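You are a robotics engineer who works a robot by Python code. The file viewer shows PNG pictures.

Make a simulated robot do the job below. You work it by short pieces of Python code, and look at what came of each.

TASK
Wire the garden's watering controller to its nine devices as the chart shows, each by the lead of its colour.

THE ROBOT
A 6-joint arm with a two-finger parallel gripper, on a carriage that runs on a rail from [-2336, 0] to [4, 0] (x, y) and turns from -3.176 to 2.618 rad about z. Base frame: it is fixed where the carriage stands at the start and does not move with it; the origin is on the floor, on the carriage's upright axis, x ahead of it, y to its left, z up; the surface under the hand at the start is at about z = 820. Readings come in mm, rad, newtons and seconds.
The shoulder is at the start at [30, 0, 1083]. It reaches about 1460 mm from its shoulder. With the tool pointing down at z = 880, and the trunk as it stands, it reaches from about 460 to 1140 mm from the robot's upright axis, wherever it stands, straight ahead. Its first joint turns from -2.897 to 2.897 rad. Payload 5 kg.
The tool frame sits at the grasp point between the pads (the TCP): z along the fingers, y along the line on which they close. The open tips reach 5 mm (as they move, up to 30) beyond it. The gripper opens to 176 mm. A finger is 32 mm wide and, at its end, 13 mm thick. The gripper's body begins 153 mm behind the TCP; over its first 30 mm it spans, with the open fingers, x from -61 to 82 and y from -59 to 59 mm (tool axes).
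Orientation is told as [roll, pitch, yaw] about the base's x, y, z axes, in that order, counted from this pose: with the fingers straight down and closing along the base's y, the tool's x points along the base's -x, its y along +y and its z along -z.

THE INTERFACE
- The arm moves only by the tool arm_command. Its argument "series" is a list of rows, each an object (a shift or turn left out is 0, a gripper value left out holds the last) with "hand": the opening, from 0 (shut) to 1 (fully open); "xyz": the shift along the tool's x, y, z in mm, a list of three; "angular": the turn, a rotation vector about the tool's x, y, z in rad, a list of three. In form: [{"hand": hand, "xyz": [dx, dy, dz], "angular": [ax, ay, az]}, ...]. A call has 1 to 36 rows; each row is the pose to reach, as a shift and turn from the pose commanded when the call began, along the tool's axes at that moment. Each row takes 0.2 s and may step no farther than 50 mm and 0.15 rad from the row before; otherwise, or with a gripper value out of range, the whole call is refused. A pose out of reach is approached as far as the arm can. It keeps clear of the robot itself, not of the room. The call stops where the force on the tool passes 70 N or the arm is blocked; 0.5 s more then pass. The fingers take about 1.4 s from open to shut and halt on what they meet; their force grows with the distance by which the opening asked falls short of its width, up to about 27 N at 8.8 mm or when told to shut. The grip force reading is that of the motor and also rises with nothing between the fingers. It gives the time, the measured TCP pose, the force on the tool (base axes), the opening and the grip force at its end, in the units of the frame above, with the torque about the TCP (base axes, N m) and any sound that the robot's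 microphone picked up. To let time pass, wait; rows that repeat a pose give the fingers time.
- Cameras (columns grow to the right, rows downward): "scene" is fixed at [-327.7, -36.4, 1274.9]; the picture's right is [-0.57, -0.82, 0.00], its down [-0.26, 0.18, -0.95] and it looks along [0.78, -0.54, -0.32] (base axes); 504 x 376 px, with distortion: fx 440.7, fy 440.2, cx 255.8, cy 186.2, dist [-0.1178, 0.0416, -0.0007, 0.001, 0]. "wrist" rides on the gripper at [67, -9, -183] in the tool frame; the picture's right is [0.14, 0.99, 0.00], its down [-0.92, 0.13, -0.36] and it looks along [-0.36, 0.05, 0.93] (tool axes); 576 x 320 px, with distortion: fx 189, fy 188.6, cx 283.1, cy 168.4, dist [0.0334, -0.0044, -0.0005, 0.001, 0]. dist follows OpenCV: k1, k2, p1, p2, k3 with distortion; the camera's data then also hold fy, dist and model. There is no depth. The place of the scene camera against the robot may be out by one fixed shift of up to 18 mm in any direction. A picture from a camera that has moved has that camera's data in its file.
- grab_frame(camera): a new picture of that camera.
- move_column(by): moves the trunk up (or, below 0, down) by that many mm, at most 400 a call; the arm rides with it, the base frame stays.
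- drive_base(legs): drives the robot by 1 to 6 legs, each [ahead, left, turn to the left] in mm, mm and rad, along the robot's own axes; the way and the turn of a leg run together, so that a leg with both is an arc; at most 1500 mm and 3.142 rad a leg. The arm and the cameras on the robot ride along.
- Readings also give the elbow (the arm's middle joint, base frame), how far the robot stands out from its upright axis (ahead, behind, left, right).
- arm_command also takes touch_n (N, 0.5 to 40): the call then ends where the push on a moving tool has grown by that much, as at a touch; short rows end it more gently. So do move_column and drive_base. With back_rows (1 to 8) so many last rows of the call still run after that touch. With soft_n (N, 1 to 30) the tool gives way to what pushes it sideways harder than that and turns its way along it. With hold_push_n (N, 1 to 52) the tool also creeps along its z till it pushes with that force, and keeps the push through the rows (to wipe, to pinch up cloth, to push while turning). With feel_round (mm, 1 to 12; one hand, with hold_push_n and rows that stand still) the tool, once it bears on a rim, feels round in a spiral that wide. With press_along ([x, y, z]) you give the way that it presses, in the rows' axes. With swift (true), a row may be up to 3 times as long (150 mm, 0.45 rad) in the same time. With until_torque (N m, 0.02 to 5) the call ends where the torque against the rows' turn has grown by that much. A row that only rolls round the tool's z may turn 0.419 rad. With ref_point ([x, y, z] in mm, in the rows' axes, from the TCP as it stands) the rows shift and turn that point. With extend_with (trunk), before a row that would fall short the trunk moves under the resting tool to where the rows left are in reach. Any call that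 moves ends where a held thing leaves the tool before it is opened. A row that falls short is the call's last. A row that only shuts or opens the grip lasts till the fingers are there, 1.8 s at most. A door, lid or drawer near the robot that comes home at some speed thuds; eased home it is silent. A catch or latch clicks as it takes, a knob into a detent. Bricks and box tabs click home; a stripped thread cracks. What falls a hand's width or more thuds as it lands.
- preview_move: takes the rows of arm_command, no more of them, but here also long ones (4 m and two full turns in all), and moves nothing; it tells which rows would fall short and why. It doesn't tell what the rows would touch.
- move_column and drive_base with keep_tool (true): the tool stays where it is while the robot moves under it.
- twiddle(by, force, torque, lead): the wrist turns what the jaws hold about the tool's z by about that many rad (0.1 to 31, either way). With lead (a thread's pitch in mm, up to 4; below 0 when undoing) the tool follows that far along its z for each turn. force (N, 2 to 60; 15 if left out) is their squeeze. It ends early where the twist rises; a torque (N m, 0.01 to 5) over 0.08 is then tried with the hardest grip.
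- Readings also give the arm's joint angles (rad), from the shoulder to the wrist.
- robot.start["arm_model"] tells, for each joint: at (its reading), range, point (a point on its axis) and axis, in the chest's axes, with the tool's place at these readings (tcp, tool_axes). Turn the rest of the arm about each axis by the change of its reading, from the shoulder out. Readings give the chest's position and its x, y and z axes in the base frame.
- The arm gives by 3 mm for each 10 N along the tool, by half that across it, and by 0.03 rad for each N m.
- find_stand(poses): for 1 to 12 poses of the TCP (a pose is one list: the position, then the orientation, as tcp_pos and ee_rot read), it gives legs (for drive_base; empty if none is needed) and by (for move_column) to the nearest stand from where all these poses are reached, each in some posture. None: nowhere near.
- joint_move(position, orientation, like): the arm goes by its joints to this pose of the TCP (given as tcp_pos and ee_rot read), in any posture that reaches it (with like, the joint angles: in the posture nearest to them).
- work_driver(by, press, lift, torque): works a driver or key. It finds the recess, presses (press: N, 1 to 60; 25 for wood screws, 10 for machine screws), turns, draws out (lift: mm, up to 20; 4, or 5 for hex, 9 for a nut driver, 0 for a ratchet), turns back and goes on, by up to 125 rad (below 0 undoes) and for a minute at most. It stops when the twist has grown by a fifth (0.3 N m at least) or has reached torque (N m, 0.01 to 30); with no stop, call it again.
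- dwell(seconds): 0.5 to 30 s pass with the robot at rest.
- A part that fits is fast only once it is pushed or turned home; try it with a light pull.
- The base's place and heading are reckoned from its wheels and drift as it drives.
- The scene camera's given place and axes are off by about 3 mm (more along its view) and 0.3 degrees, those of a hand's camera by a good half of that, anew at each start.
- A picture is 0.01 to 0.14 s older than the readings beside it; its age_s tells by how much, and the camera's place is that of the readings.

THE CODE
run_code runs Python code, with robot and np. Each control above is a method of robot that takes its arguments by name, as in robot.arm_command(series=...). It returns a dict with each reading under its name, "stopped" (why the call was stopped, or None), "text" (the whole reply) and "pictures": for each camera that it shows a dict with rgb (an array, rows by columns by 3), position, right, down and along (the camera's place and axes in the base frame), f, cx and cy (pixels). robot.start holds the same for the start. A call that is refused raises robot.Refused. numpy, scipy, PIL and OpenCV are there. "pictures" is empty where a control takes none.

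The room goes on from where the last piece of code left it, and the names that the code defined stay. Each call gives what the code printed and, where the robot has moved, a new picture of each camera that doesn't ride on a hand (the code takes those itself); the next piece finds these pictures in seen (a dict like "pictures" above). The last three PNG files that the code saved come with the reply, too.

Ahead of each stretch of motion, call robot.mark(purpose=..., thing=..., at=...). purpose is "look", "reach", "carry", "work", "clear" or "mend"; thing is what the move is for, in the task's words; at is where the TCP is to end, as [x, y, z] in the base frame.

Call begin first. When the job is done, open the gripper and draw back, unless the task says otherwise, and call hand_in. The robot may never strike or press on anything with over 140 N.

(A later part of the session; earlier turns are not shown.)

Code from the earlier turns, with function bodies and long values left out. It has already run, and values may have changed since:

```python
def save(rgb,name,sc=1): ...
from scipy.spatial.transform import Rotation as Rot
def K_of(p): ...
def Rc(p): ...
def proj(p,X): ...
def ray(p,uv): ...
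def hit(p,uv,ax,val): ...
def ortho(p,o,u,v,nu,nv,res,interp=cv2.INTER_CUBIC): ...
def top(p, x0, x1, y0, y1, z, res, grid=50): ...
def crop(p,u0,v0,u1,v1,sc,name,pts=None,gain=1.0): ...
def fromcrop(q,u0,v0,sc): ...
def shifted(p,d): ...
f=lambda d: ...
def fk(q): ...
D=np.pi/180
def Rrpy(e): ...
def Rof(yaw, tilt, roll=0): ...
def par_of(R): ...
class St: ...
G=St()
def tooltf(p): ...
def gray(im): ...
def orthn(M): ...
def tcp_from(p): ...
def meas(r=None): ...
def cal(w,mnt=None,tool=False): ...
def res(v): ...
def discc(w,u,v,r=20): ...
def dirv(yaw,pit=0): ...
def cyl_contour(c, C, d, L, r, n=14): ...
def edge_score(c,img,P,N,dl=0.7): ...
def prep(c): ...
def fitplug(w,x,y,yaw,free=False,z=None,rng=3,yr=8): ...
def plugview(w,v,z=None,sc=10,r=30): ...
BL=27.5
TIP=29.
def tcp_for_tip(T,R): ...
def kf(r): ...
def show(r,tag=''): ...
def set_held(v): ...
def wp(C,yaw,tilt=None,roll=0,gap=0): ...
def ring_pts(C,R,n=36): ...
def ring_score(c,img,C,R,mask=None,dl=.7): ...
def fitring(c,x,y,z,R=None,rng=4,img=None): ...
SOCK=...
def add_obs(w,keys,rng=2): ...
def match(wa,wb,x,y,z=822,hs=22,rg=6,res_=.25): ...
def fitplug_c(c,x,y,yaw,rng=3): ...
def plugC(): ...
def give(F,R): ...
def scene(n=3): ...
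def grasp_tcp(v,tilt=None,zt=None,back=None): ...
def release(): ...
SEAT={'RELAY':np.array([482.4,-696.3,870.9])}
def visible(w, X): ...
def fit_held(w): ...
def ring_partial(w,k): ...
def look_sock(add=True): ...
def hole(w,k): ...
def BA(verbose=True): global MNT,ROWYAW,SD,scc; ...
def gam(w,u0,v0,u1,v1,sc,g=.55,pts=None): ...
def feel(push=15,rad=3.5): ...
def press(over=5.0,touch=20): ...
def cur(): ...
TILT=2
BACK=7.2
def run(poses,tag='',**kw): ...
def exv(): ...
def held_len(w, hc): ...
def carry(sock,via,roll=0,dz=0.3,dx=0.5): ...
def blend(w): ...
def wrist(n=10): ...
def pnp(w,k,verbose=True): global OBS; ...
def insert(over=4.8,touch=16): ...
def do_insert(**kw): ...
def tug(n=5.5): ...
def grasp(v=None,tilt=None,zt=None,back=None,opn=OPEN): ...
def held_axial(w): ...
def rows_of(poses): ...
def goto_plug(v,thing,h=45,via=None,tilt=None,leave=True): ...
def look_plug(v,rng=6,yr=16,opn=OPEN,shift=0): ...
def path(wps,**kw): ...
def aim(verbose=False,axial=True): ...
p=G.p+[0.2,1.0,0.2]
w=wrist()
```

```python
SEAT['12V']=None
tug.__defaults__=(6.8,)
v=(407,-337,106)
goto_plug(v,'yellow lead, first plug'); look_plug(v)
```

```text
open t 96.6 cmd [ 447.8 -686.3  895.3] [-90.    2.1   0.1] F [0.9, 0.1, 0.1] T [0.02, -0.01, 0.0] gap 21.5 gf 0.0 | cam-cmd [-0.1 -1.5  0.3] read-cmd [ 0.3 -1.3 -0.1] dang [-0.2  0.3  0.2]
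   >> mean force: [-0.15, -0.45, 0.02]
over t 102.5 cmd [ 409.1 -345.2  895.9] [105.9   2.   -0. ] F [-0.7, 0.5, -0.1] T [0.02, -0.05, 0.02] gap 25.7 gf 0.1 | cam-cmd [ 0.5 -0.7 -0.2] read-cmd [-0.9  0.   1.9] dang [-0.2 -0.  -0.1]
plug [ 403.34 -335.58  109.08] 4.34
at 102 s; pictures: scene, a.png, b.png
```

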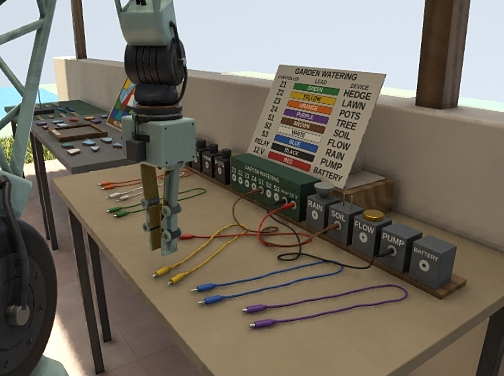

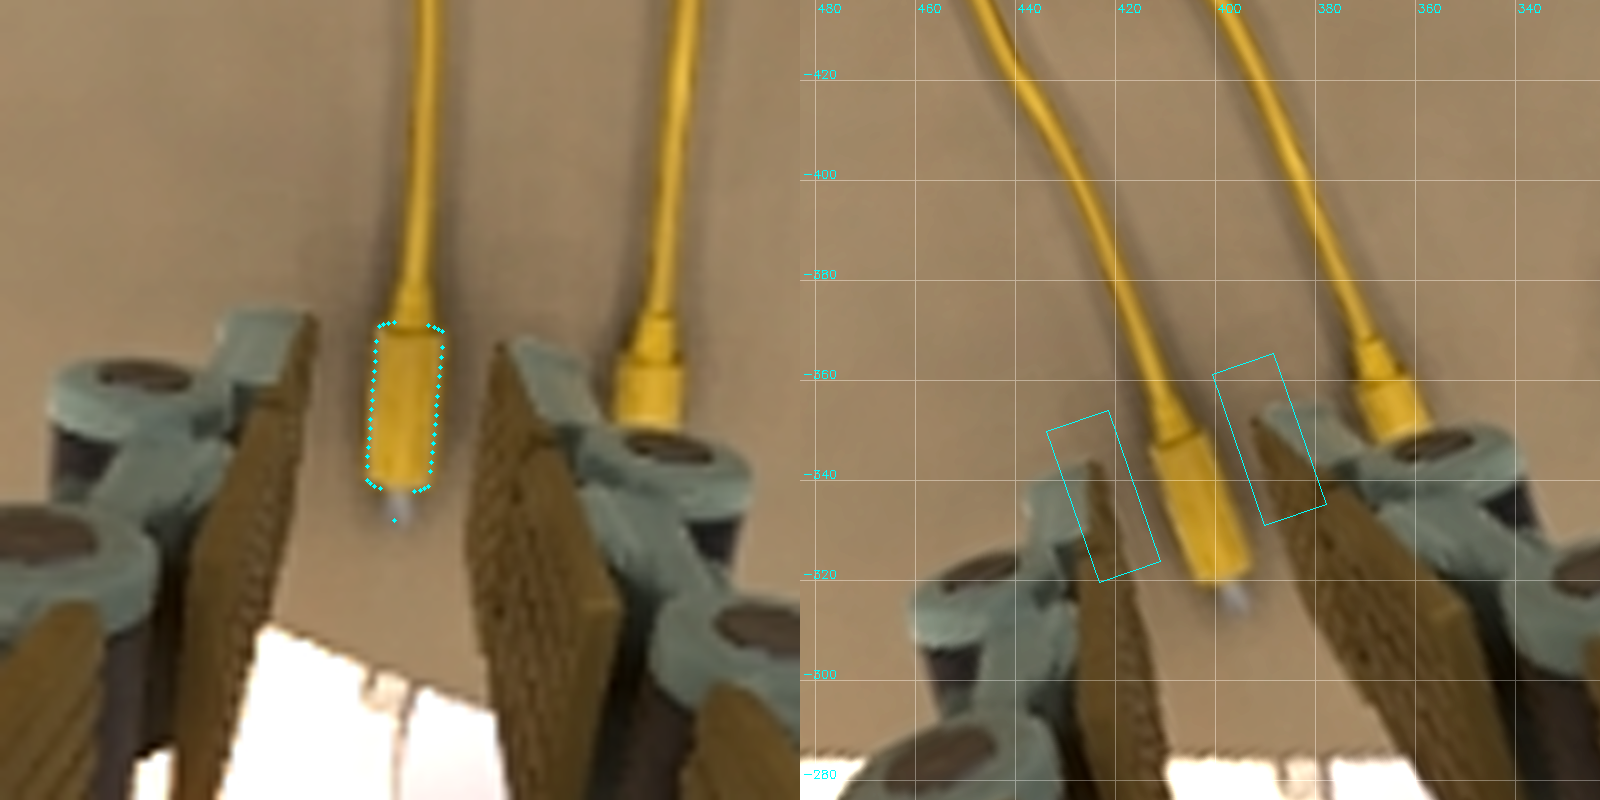

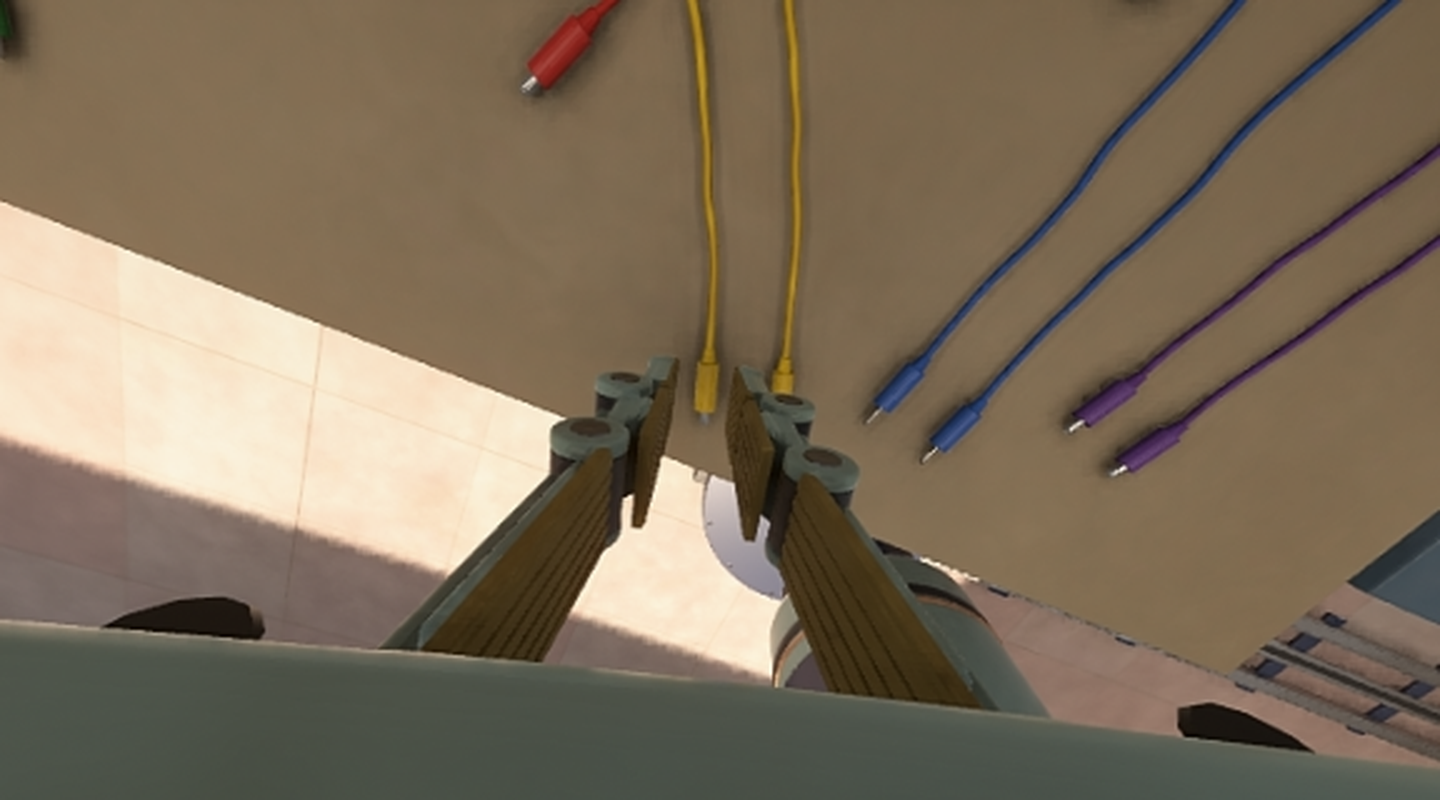

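```python
def grasp_tcp(v,tilt=None,zt=None,back=None):
    tilt=TILT if tilt is None else tilt; back=BACK if back is None else back
    R=Rof(v[2],tilt); zt=(820.9+16*abs(np.sin(tilt*D))) if zt is None else zt
    return np.r_[np.array(v[:2])-back*dirv(v[2])[:2],zt]-R@[0,0,TIP]
if grasp():
    carry('Z2',[(540,-400,935,40),(665,-520,925,-45)]); aim()
```

```text
down t 103.9 cmd [ 406.4 -342.9  850.3] [109.1   2.   -0. ] F [-0.1, -0.2, 0.5] T [0.01, -0.05, -0.01] gap 21.4 gf 0.0 | cam-cmd [ 0.9  0.4 -0.6] read-cmd [-0.1  0.5  1. ] dang [-0.   0.1 -0.1]
shut t 104.6 cmd [ 406.5 -342.8  850.2] [109.1   2.   -0. ] F [-0.9, 0.3, 0.4] T [0.01, -0.02, -0.02] gap 11.9 gf 27.0 | cam-cmd [ 1.   0.2 -1.1] read-cmd [-0.   0.3  0.6] dang [-0.   0.1 -0.1]
   >> mean force: [-0.08, -0.16, 0.22]
held [-7.33  0.   24.72] [ 0.02 -0.87]
29
carry t 110.8 cmd [ 686.4 -667.5  894.3] [-89.9   2.   -0. ] F [-0.3, -0.3, 0.2] T [0.0, 0.02, 0.02] gap 11.9 gf 25.9 | cam-cmd [-0.1 -0.  -0.8] read-cmd [-0.2 -0.3 -0.6] dang [ 0.3 -0.2  0. ]
axial shift -0.4 ends (front,rear) [-0.08 -0.83]
rings ['LAWN', 'TREE', 'HEDGE', 'POTS', 'Z4', 'S2', 'S3', 'Z2'] view shift [ 1.1058 -0.1846  0.2677 -0.0003  0.0014 -0.0023] rms 0.72
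hole - pin (ray) [ -0.51 -11.22  -0.19] (rings) [ -0.86 -10.95   0.92] (commanded) [ -0.29 -11.29   0.7 ]
shift [-0.7   0.    1.28] dy -0.34
at 111 s; pictures: scene, c.png, a.png, b.png
```

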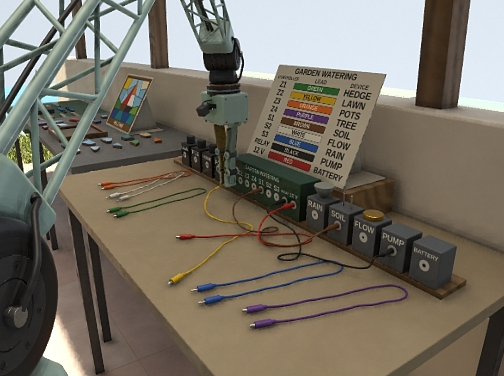

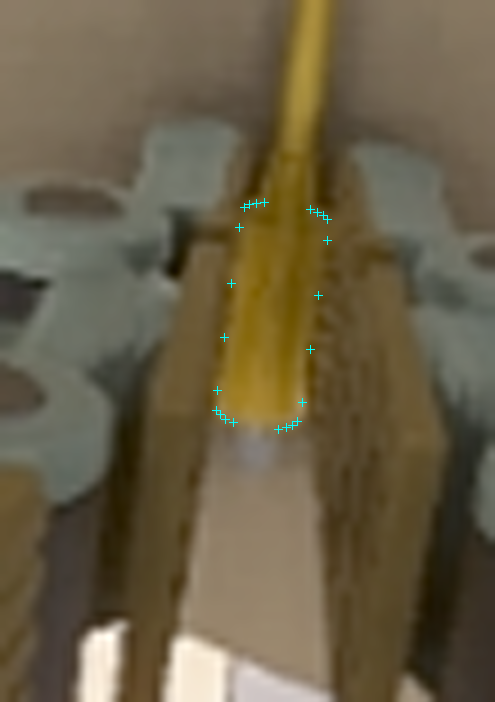

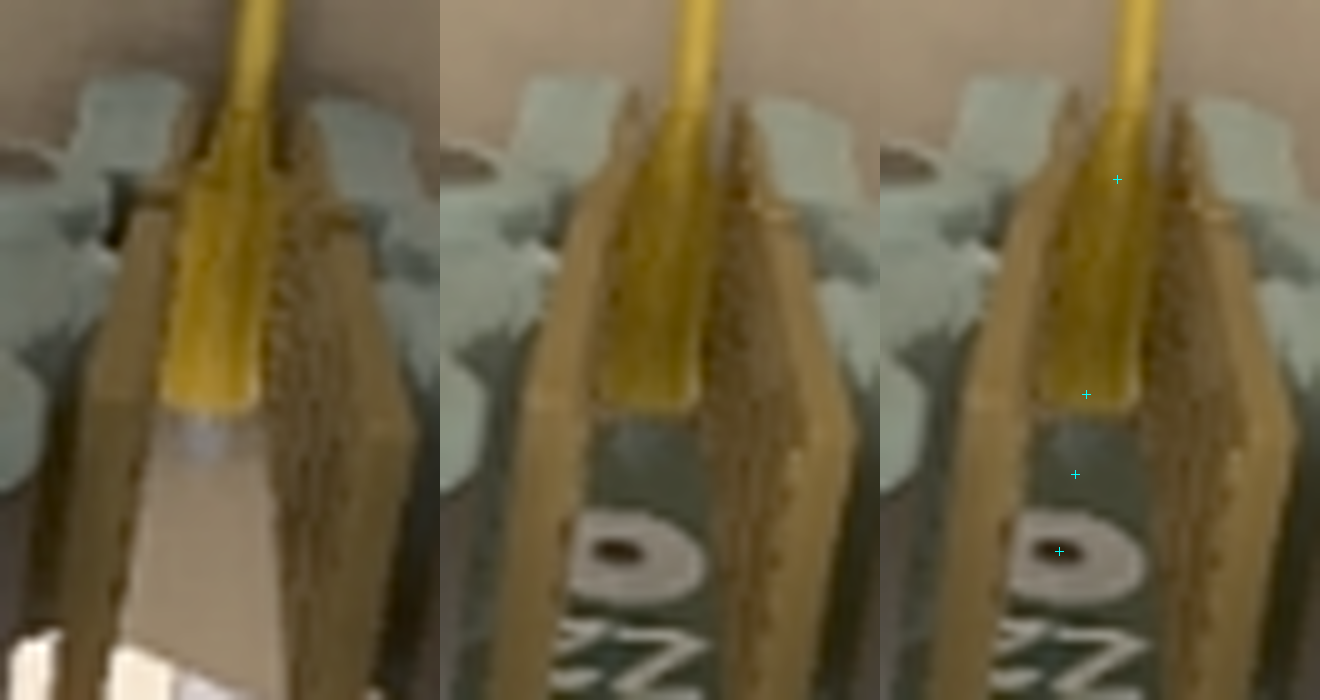

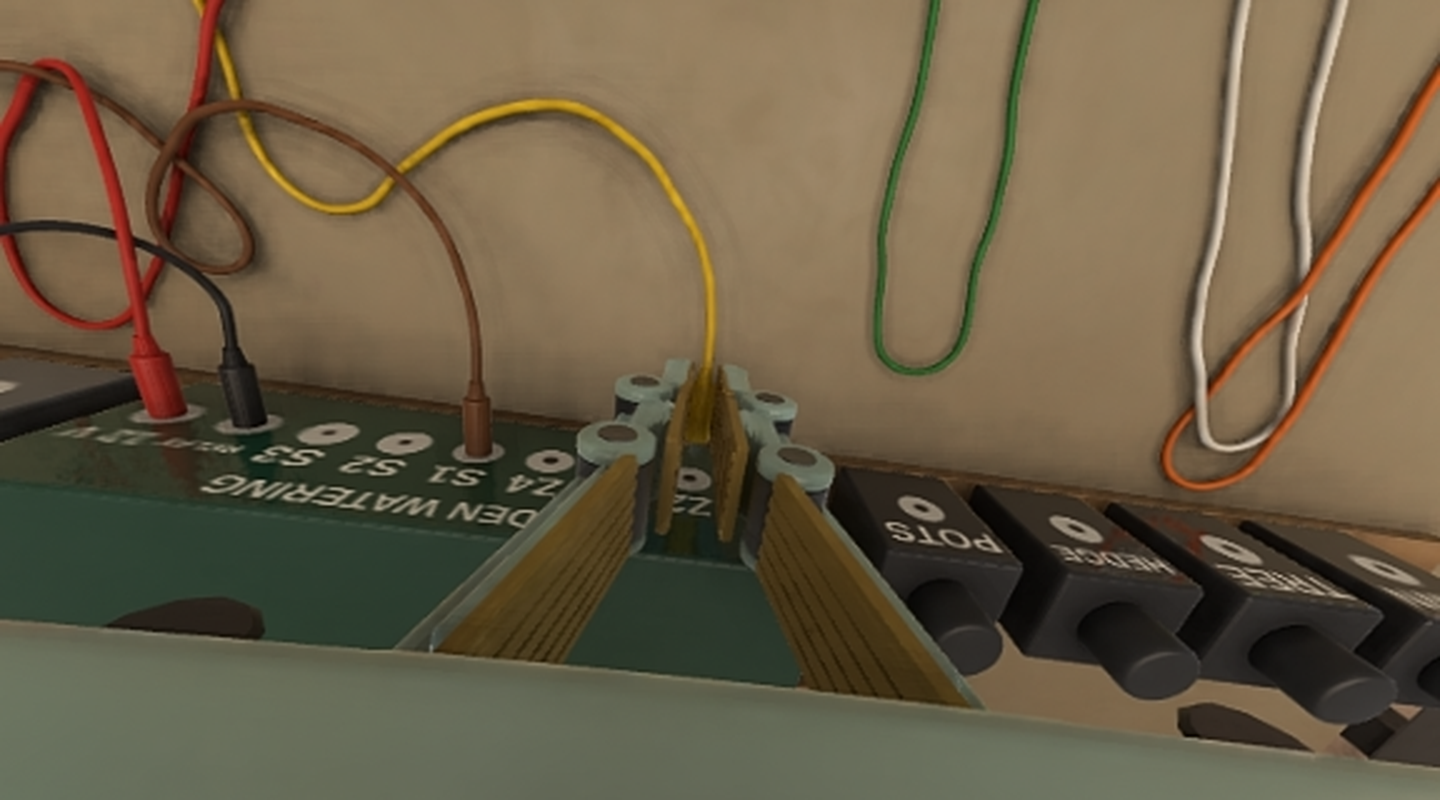

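```python
G.d[2]=1.0
wz2=G.w
do_insert()
crop(wz2,455,85,560,205,9,'c.png',gain=1.3)
```

```text
push t 113.1 cmd [ 685.5 -693.   895.1] [-89.9   2.   -0. ] F [2.4, 9.3, 0.5] T [0.22, -0.07, 0.02] gap 11.9 gf 26.3 | cam-cmd [0.1 3.9 0.6] read-cmd [ 0.4  5.  -1.2] dang [ 0.4 -0.6  0. ]
   >> heard: snap
plug - socket [ 0.  13.7  0.3]
pull t 113.8 cmd [ 685.6 -687.7  894.8] [-89.9   2.   -0. ] F [2.9, -1.8, 0.0] T [-0.01, -0.09, 0.05] gap 11.9 gf 26.6 | cam-cmd [-0.9 -0.3 -0.5] read-cmd [ 0.3  0.  -1.2] dang [ 0.4 -0.1  0.1]
plug - socket [ 0.2 15.2 -0.1]
at 114 s; pictures: scene, a.png, b.png, c.png
```

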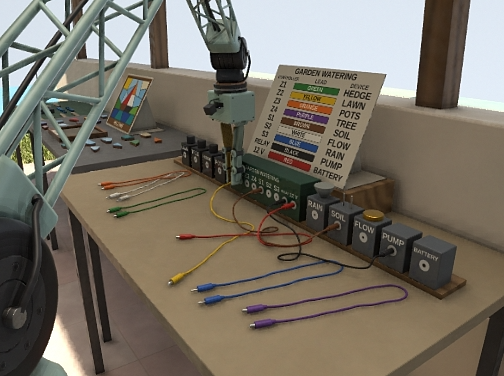

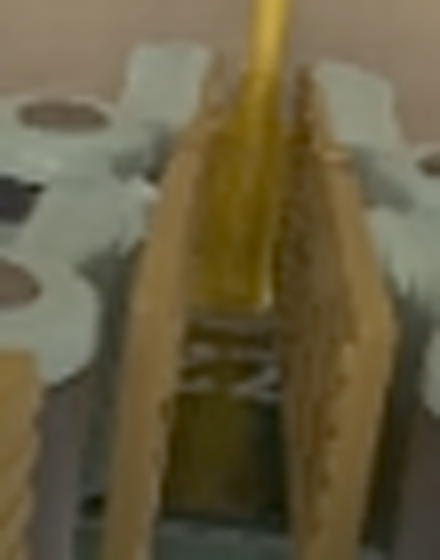

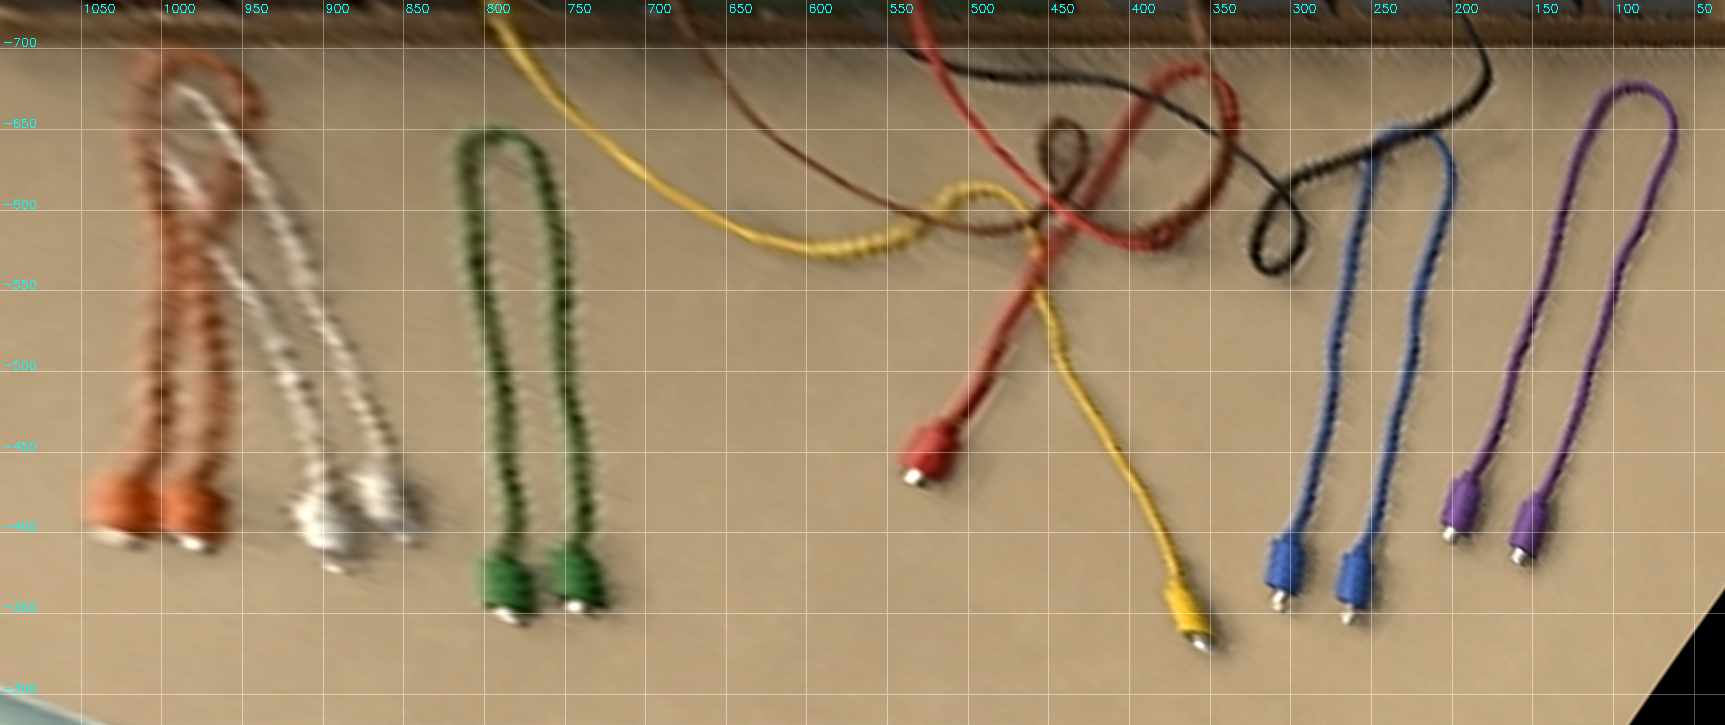

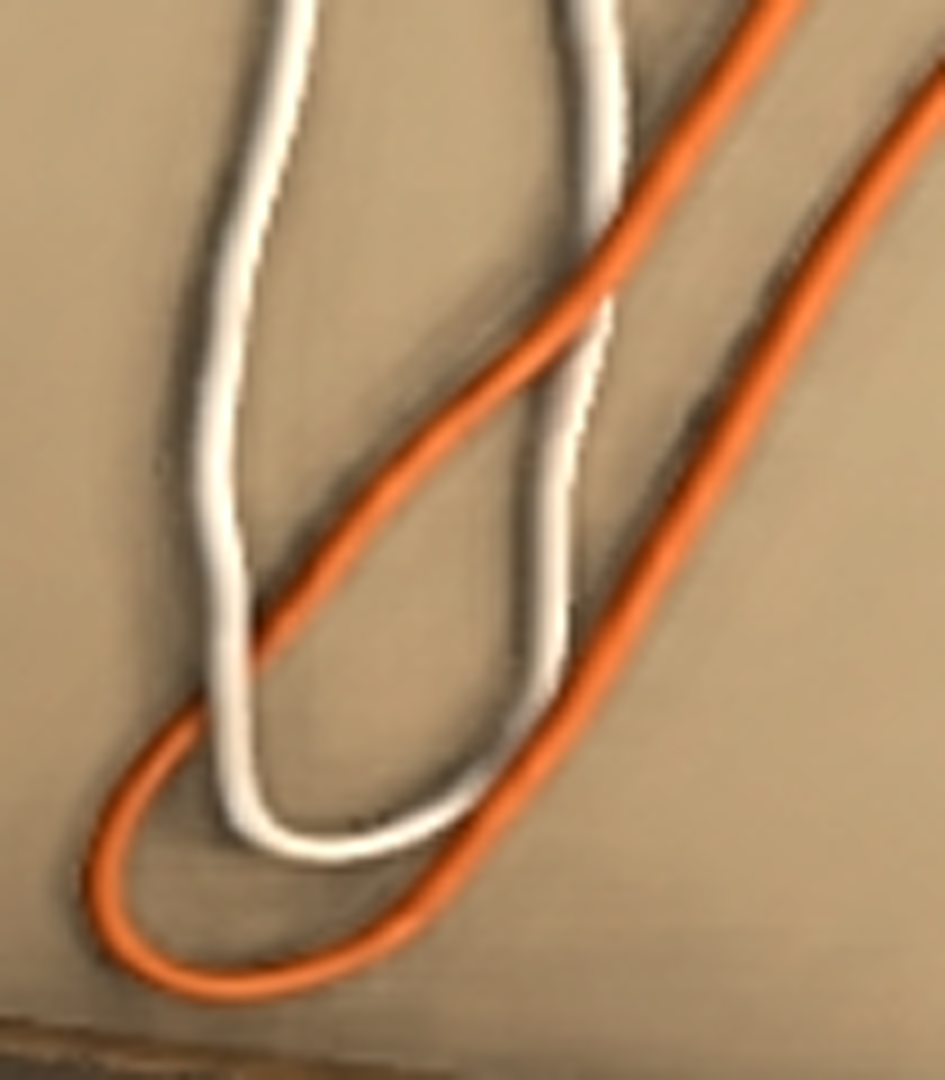

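```python
SEAT['Z2']=None
tug.__defaults__=(8.2,)
v=(524,-448,56)
goto_plug(v,'red lead, second plug'); look_plug(v)
```

```text
open t 114.6 cmd [ 685.5 -687.7  894.8] [-90.    1.9   0. ] F [0.5, -0.1, -0.4] T [-0.01, -0.05, 0.03] gap 21.7 gf 0.1 | cam-cmd [ 0.  -0.2  0. ] read-cmd [-0.8  0.6 -0.4] dang [-0.1 -0.2  0.1]
   >> mean force: [0.86, -0.42, -0.19]
over t 119.3 cmd [ 519.9 -455.   895.8] [56.  2.  0.] F [0.5, -0.7, -0.4] T [0.07, 0.08, 0.01] gap 25.8 gf 0.0 | cam-cmd [0.5 0.2 0.1] read-cmd [ 0.7 -0.9  0.9] dang [-0.2 -0.2  0.1]
plug [ 522.62 -448.97   61.56] 4.26
at 119 s; pictures: scene, a.png, b.png
```

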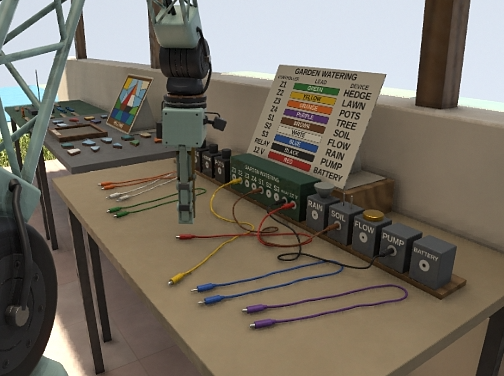

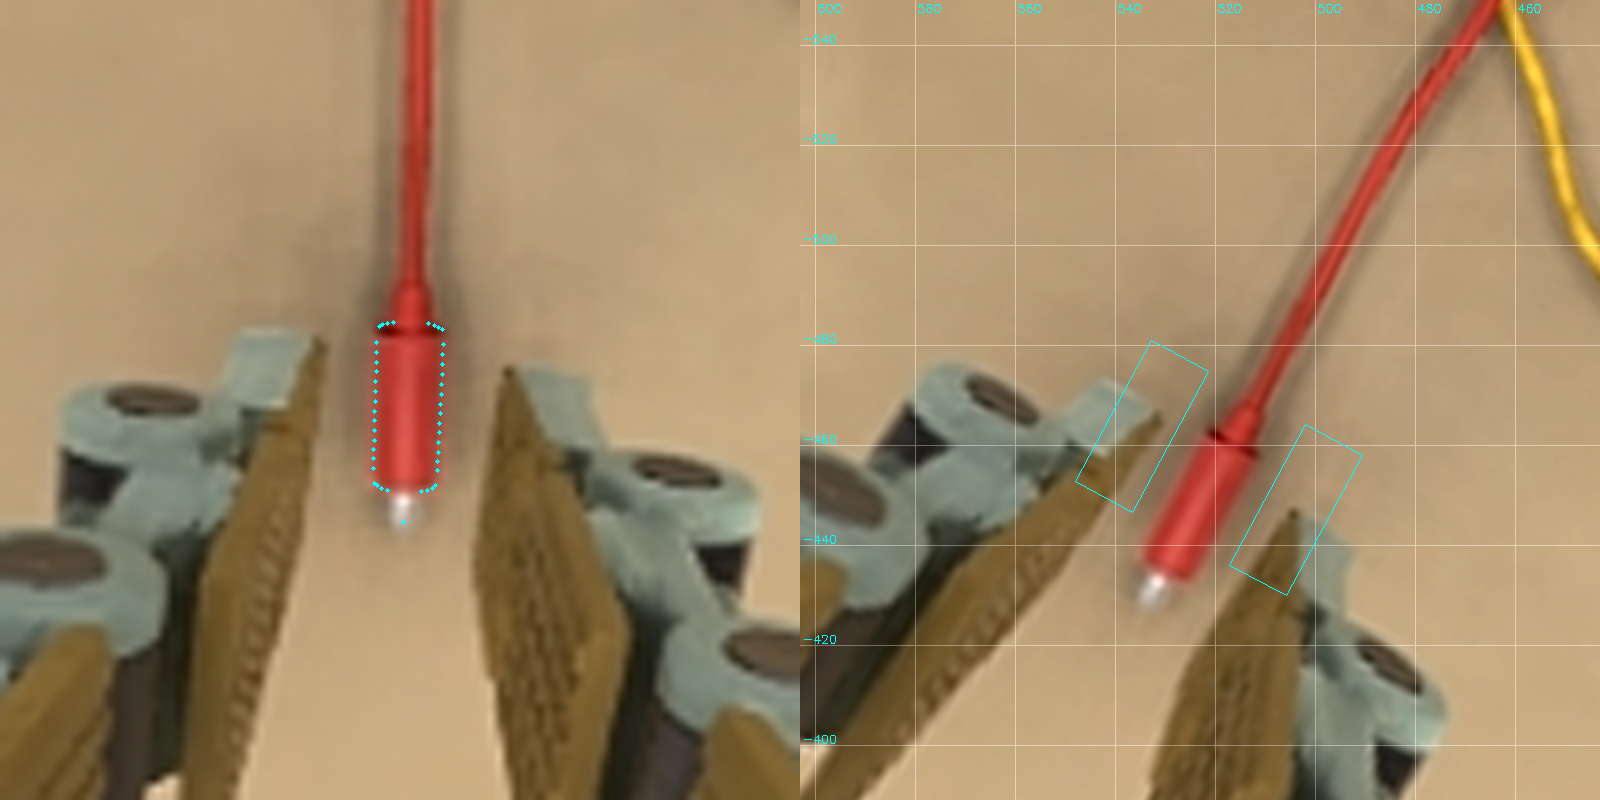

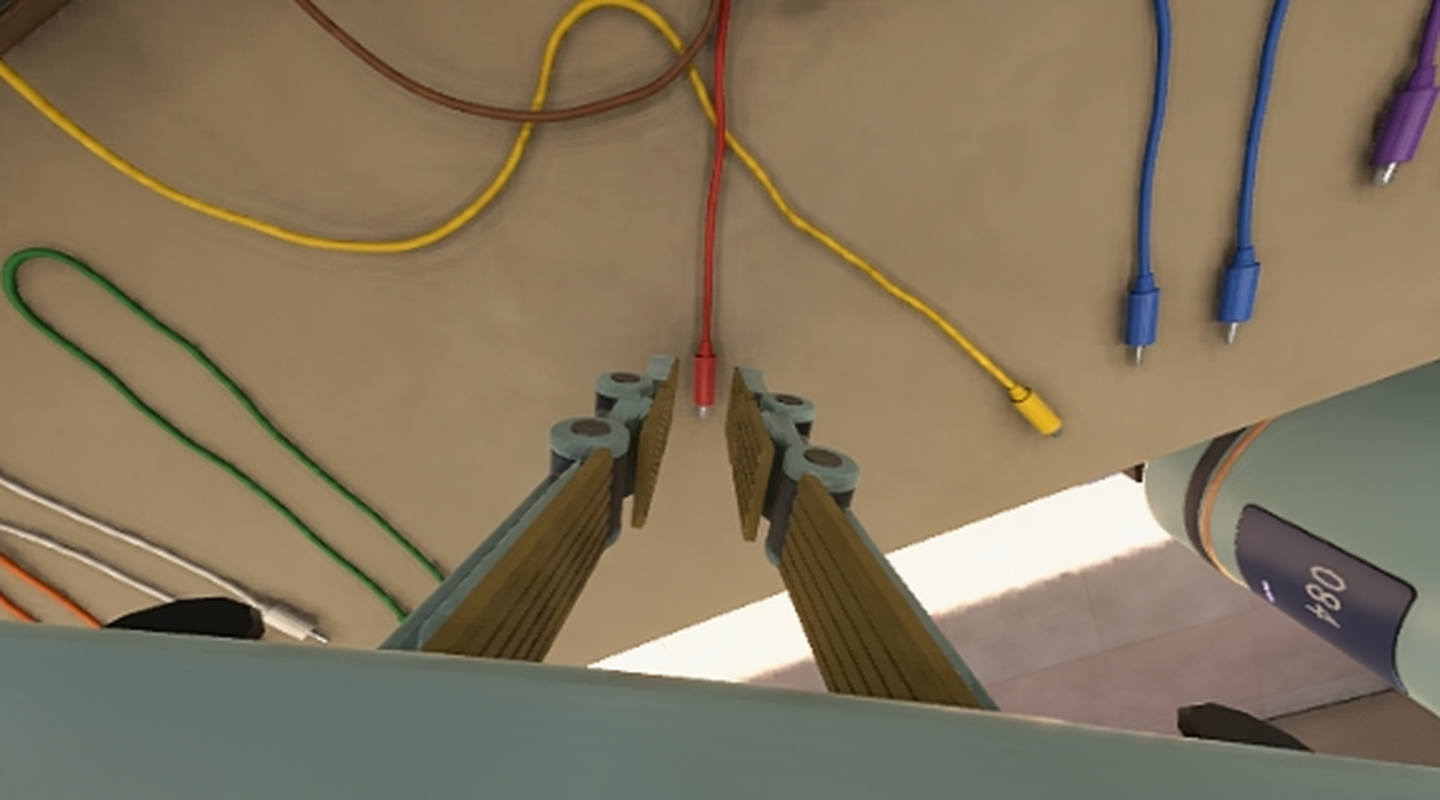

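```python
if grasp():
    carry('BATTERY',[(380,-450,950,0),(160,-560,925,-65)]); aim()
    s=scene(); crop(s,170,170,480,320,5,'c.png',gain=1.3)
```

```text
down t 120.7 cmd [ 518.5 -456.   850.4] [61.6  2.   0.1] F [0.5, -0.4, -0.8] T [0.03, 0.04, -0.02] gap 21.6 gf 0.1 | cam-cmd [ 1.  -0.8  0.2] read-cmd [-0.   0.6  0.6] dang [ 0.1 -0.   0.2]
shut t 121.4 cmd [ 518.6 -456.   850.6] [61.6  2.   0.1] F [-0.1, 0.7, -0.1] T [-0.01, -0.01, -0.01] gap 11.9 gf 26.7 | cam-cmd [ 0.8 -0.7  0.2] read-cmd [-0.2  0.7  0.6] dang [ 0.  -0.   0.2]
   >> mean force: [0.02, 0.24, 0.15]
held [-7.36  0.   24.71] [-0.23 -0.78]
23
carry t 126.4 cmd [  66.8 -666.5  894.1] [-90.    1.9   0. ] F [-0.7, -0.3, 0.1] T [0.03, -0.01, -0.01] gap 11.9 gf 26.1 | cam-cmd [-1.1  0.1 -1.6] read-cmd [-0.7 -0.8  0.4] dang [ 0.  -0.3  0. ]
axial shift -0.5 ends (front,rear) [-0.44 -0.49]
rings ['RAIN', 'FLOW', 'BATTERY'] view shift [-0.8372  0.2089  0.5749 -0.0002 -0.0007  0.0005] rms 0.4
hole - pin (ray) [  2.41 -10.91   0.92] (rings) [  2.37 -11.08   0.77] (commanded) [  1.13 -11.04   0.86]
shift [2.39 0.   1.26] dy 0.04
at 126 s; pictures: scene, a.png, b.png, c.png
```

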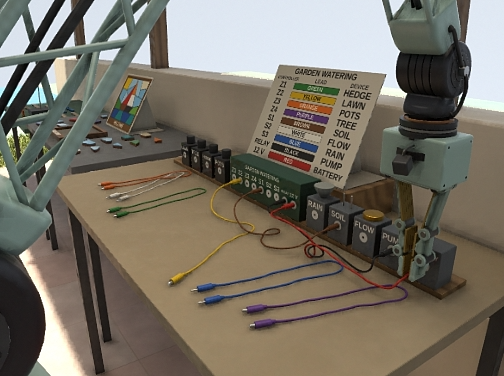

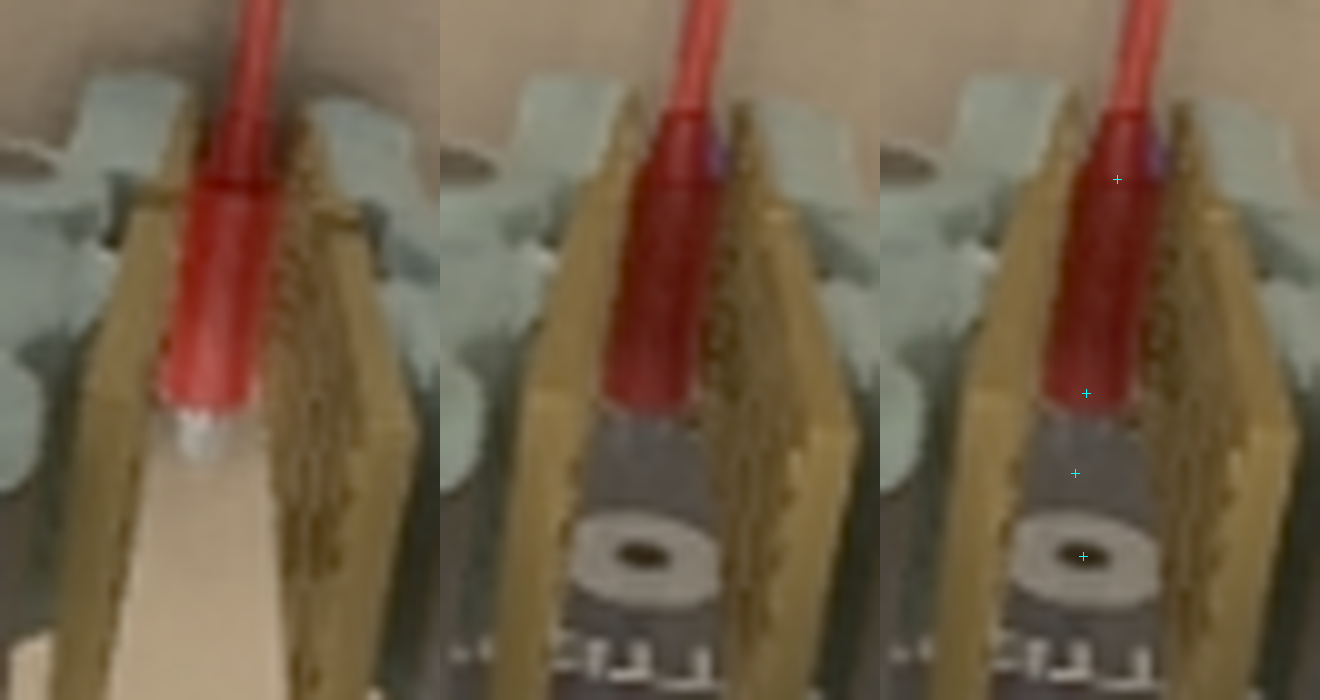

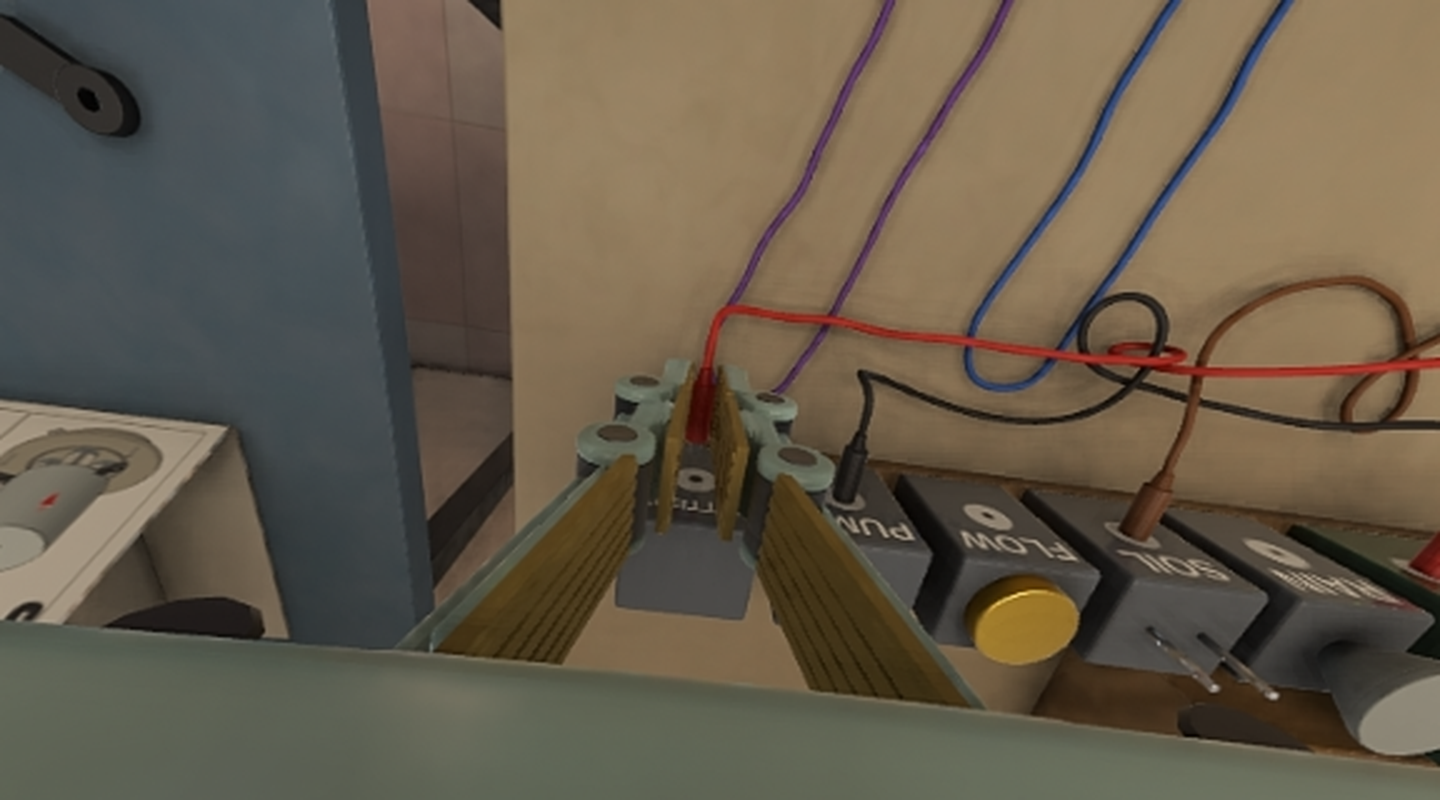

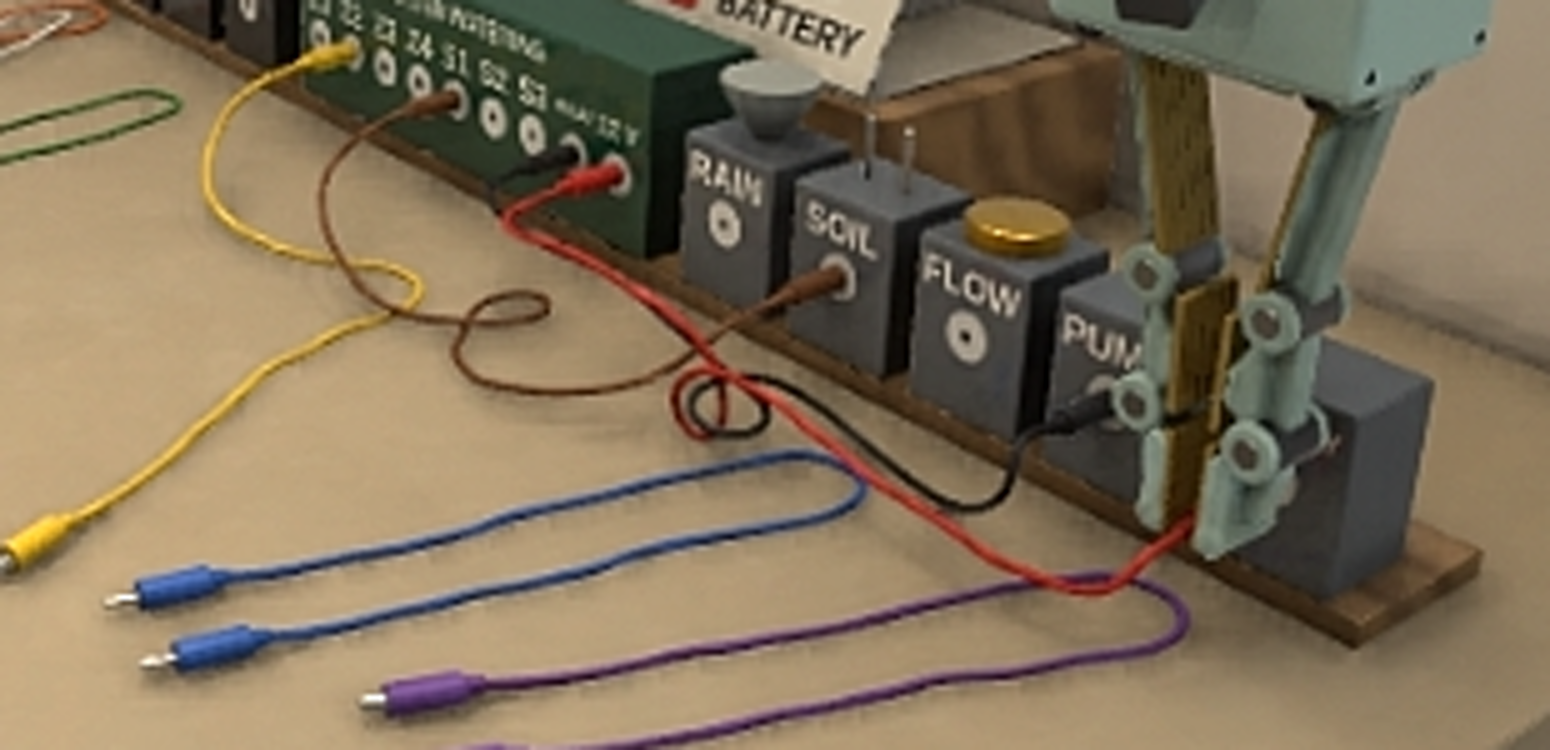

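```python
G.d[2]=1.1
do_insert()
s=scene(); crop(s,170,170,480,320,5,'c.png',gain=1.3)
```

```text
push t 128.9 cmd [  69.6 -692.6  895.5] [-90.    1.9   0. ] F [-4.3, 10.7, -0.1] T [0.24, 0.07, -0.11] gap 11.9 gf 27.1 | cam-cmd [ 0.2  3.8 -0.1] read-cmd [-0.2  4.1  1.6] dang [-0.3 -0.3 -0.1]
   >> heard: snap
plug - socket [ 0.6 13.4  0.5]
pull t 129.6 cmd [  68.8 -686.5  895.7] [-90.    1.9   0. ] F [-1.3, -5.1, -1.5] T [-0.07, 0.04, -0.09] gap 11.9 gf 26.3 | cam-cmd [-0.5 -1.  -0.9] read-cmd [ 0.5 -1.7  1. ] dang [-0.3  0.4  0. ]
plug - socket [ 0.6 14.3  0.3]
HOLDS
at 130 s; pictures: scene, a.png, b.png, c.png
```

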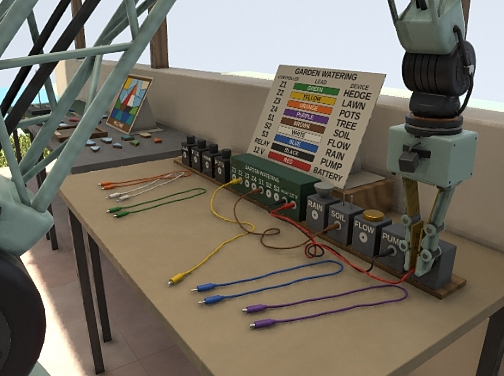

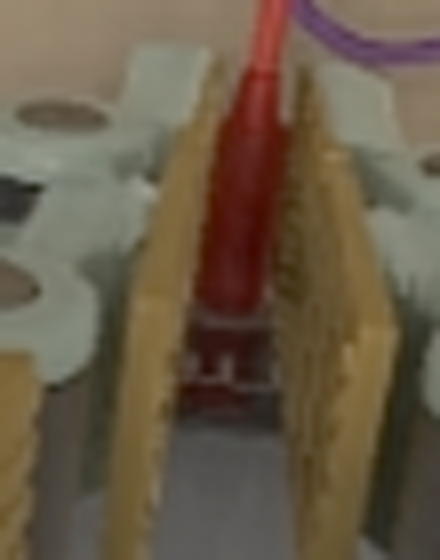

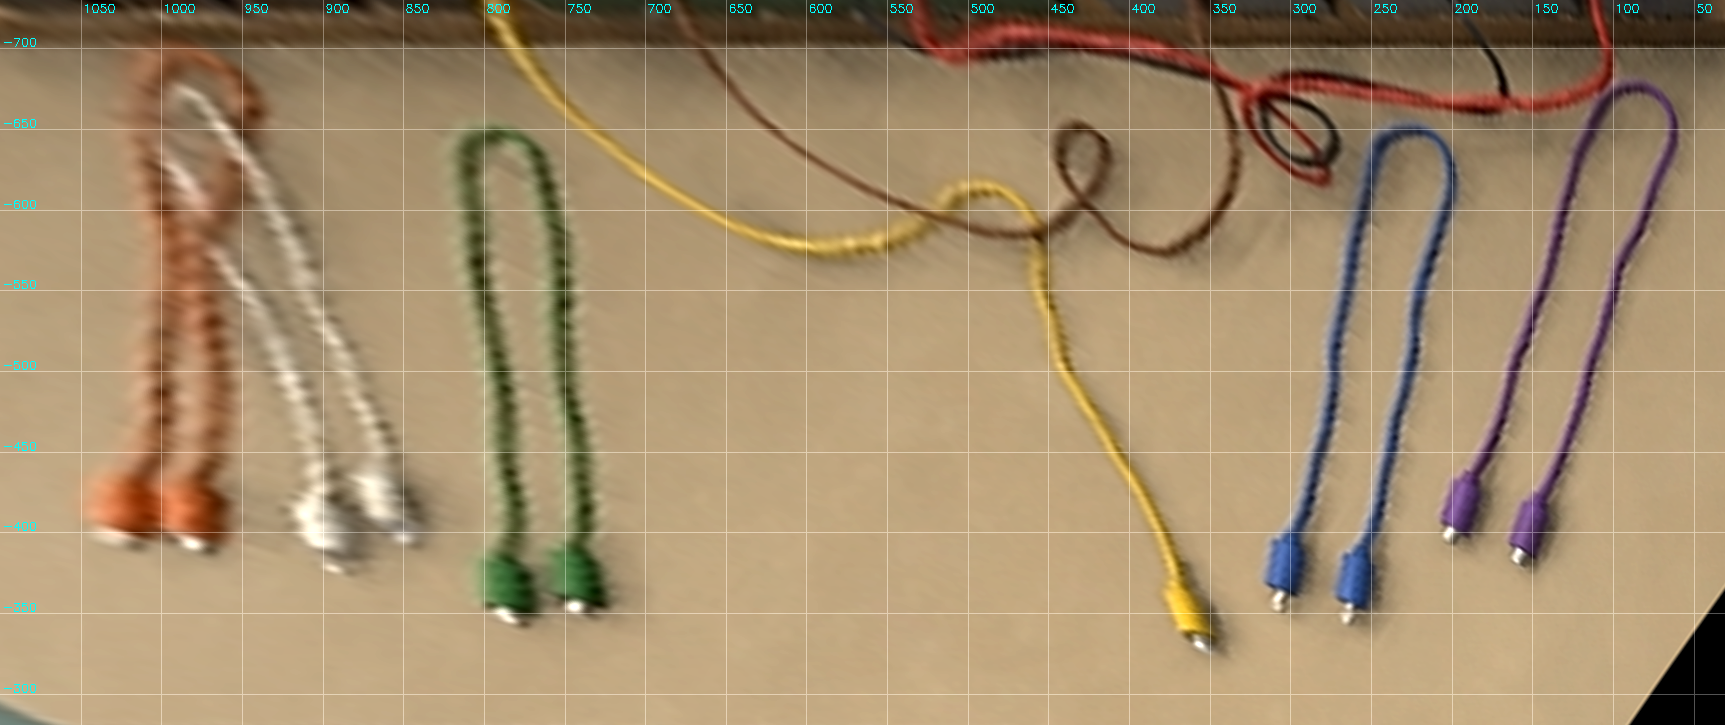

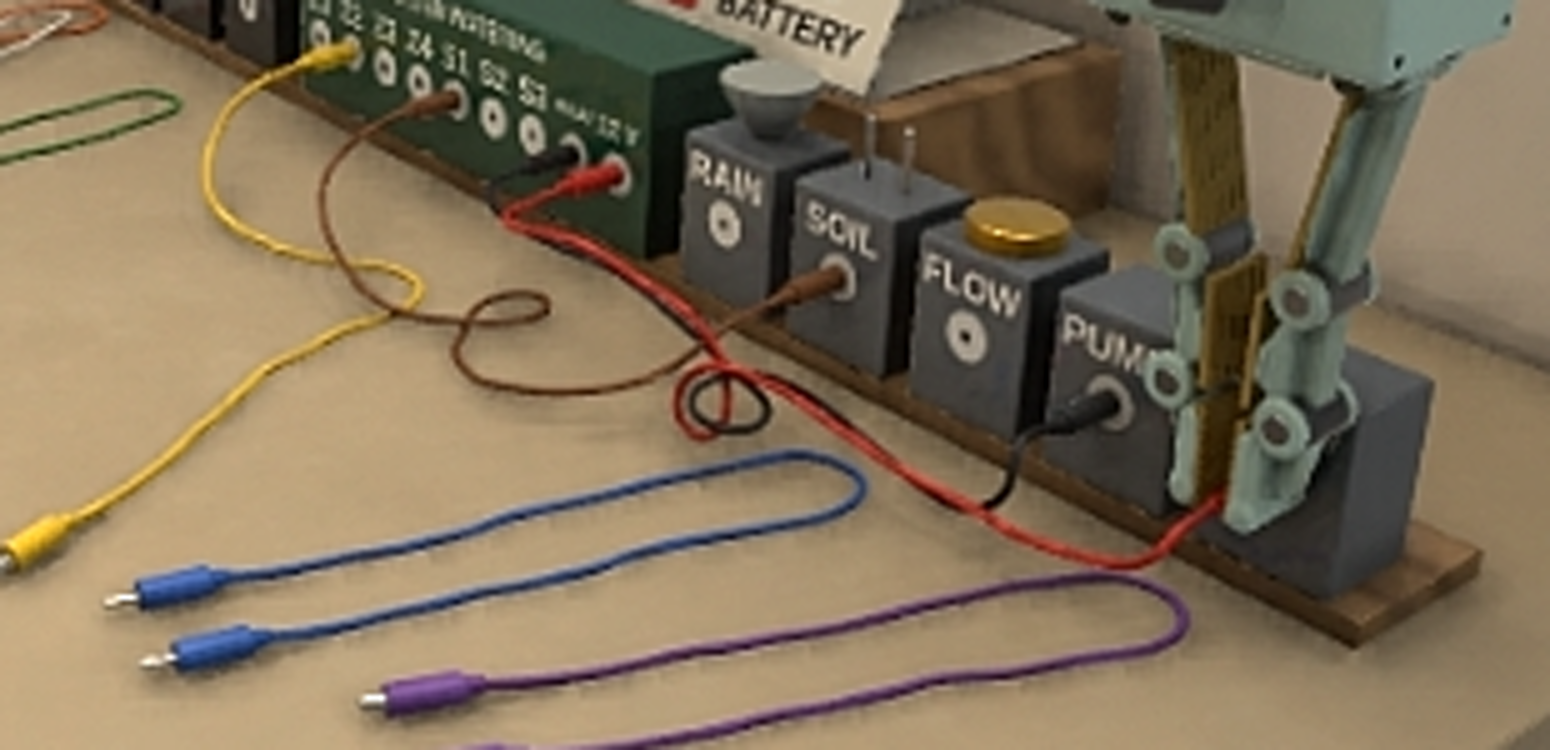

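```python
v=(303,-380,82)
goto_plug(v,'blue lead, first plug'); look_plug(v)
```

```text
open t 130.8 cmd [  68.8 -686.9  895.7] [-90.1   2.    0. ] F [0.6, -0.1, 0.4] T [-0.03, 0.01, -0.01] gap 21.6 gf 0.0 | cam-cmd [-0.7 -0.7 -0.9] read-cmd [ 0.3 -1.4  1.1] dang [-0.2  0.3  0. ]
   >> mean force: [0.02, 0.09, -0.23]
over t 136.1 cmd [ 301.  -388.   895.9] [82.   1.9  0. ] F [-0.5, -0.7, 0.0] T [0.02, 0.02, 0.01] gap 25.6 gf 0.1 | cam-cmd [-1.5 -0.4  0. ] read-cmd [0.  0.7 0.6] dang [ 0.2 -0.3  0. ]
plug [ 303.36 -380.02   78.81] 4.29
at 136 s; pictures: scene, a.png, b.png
```

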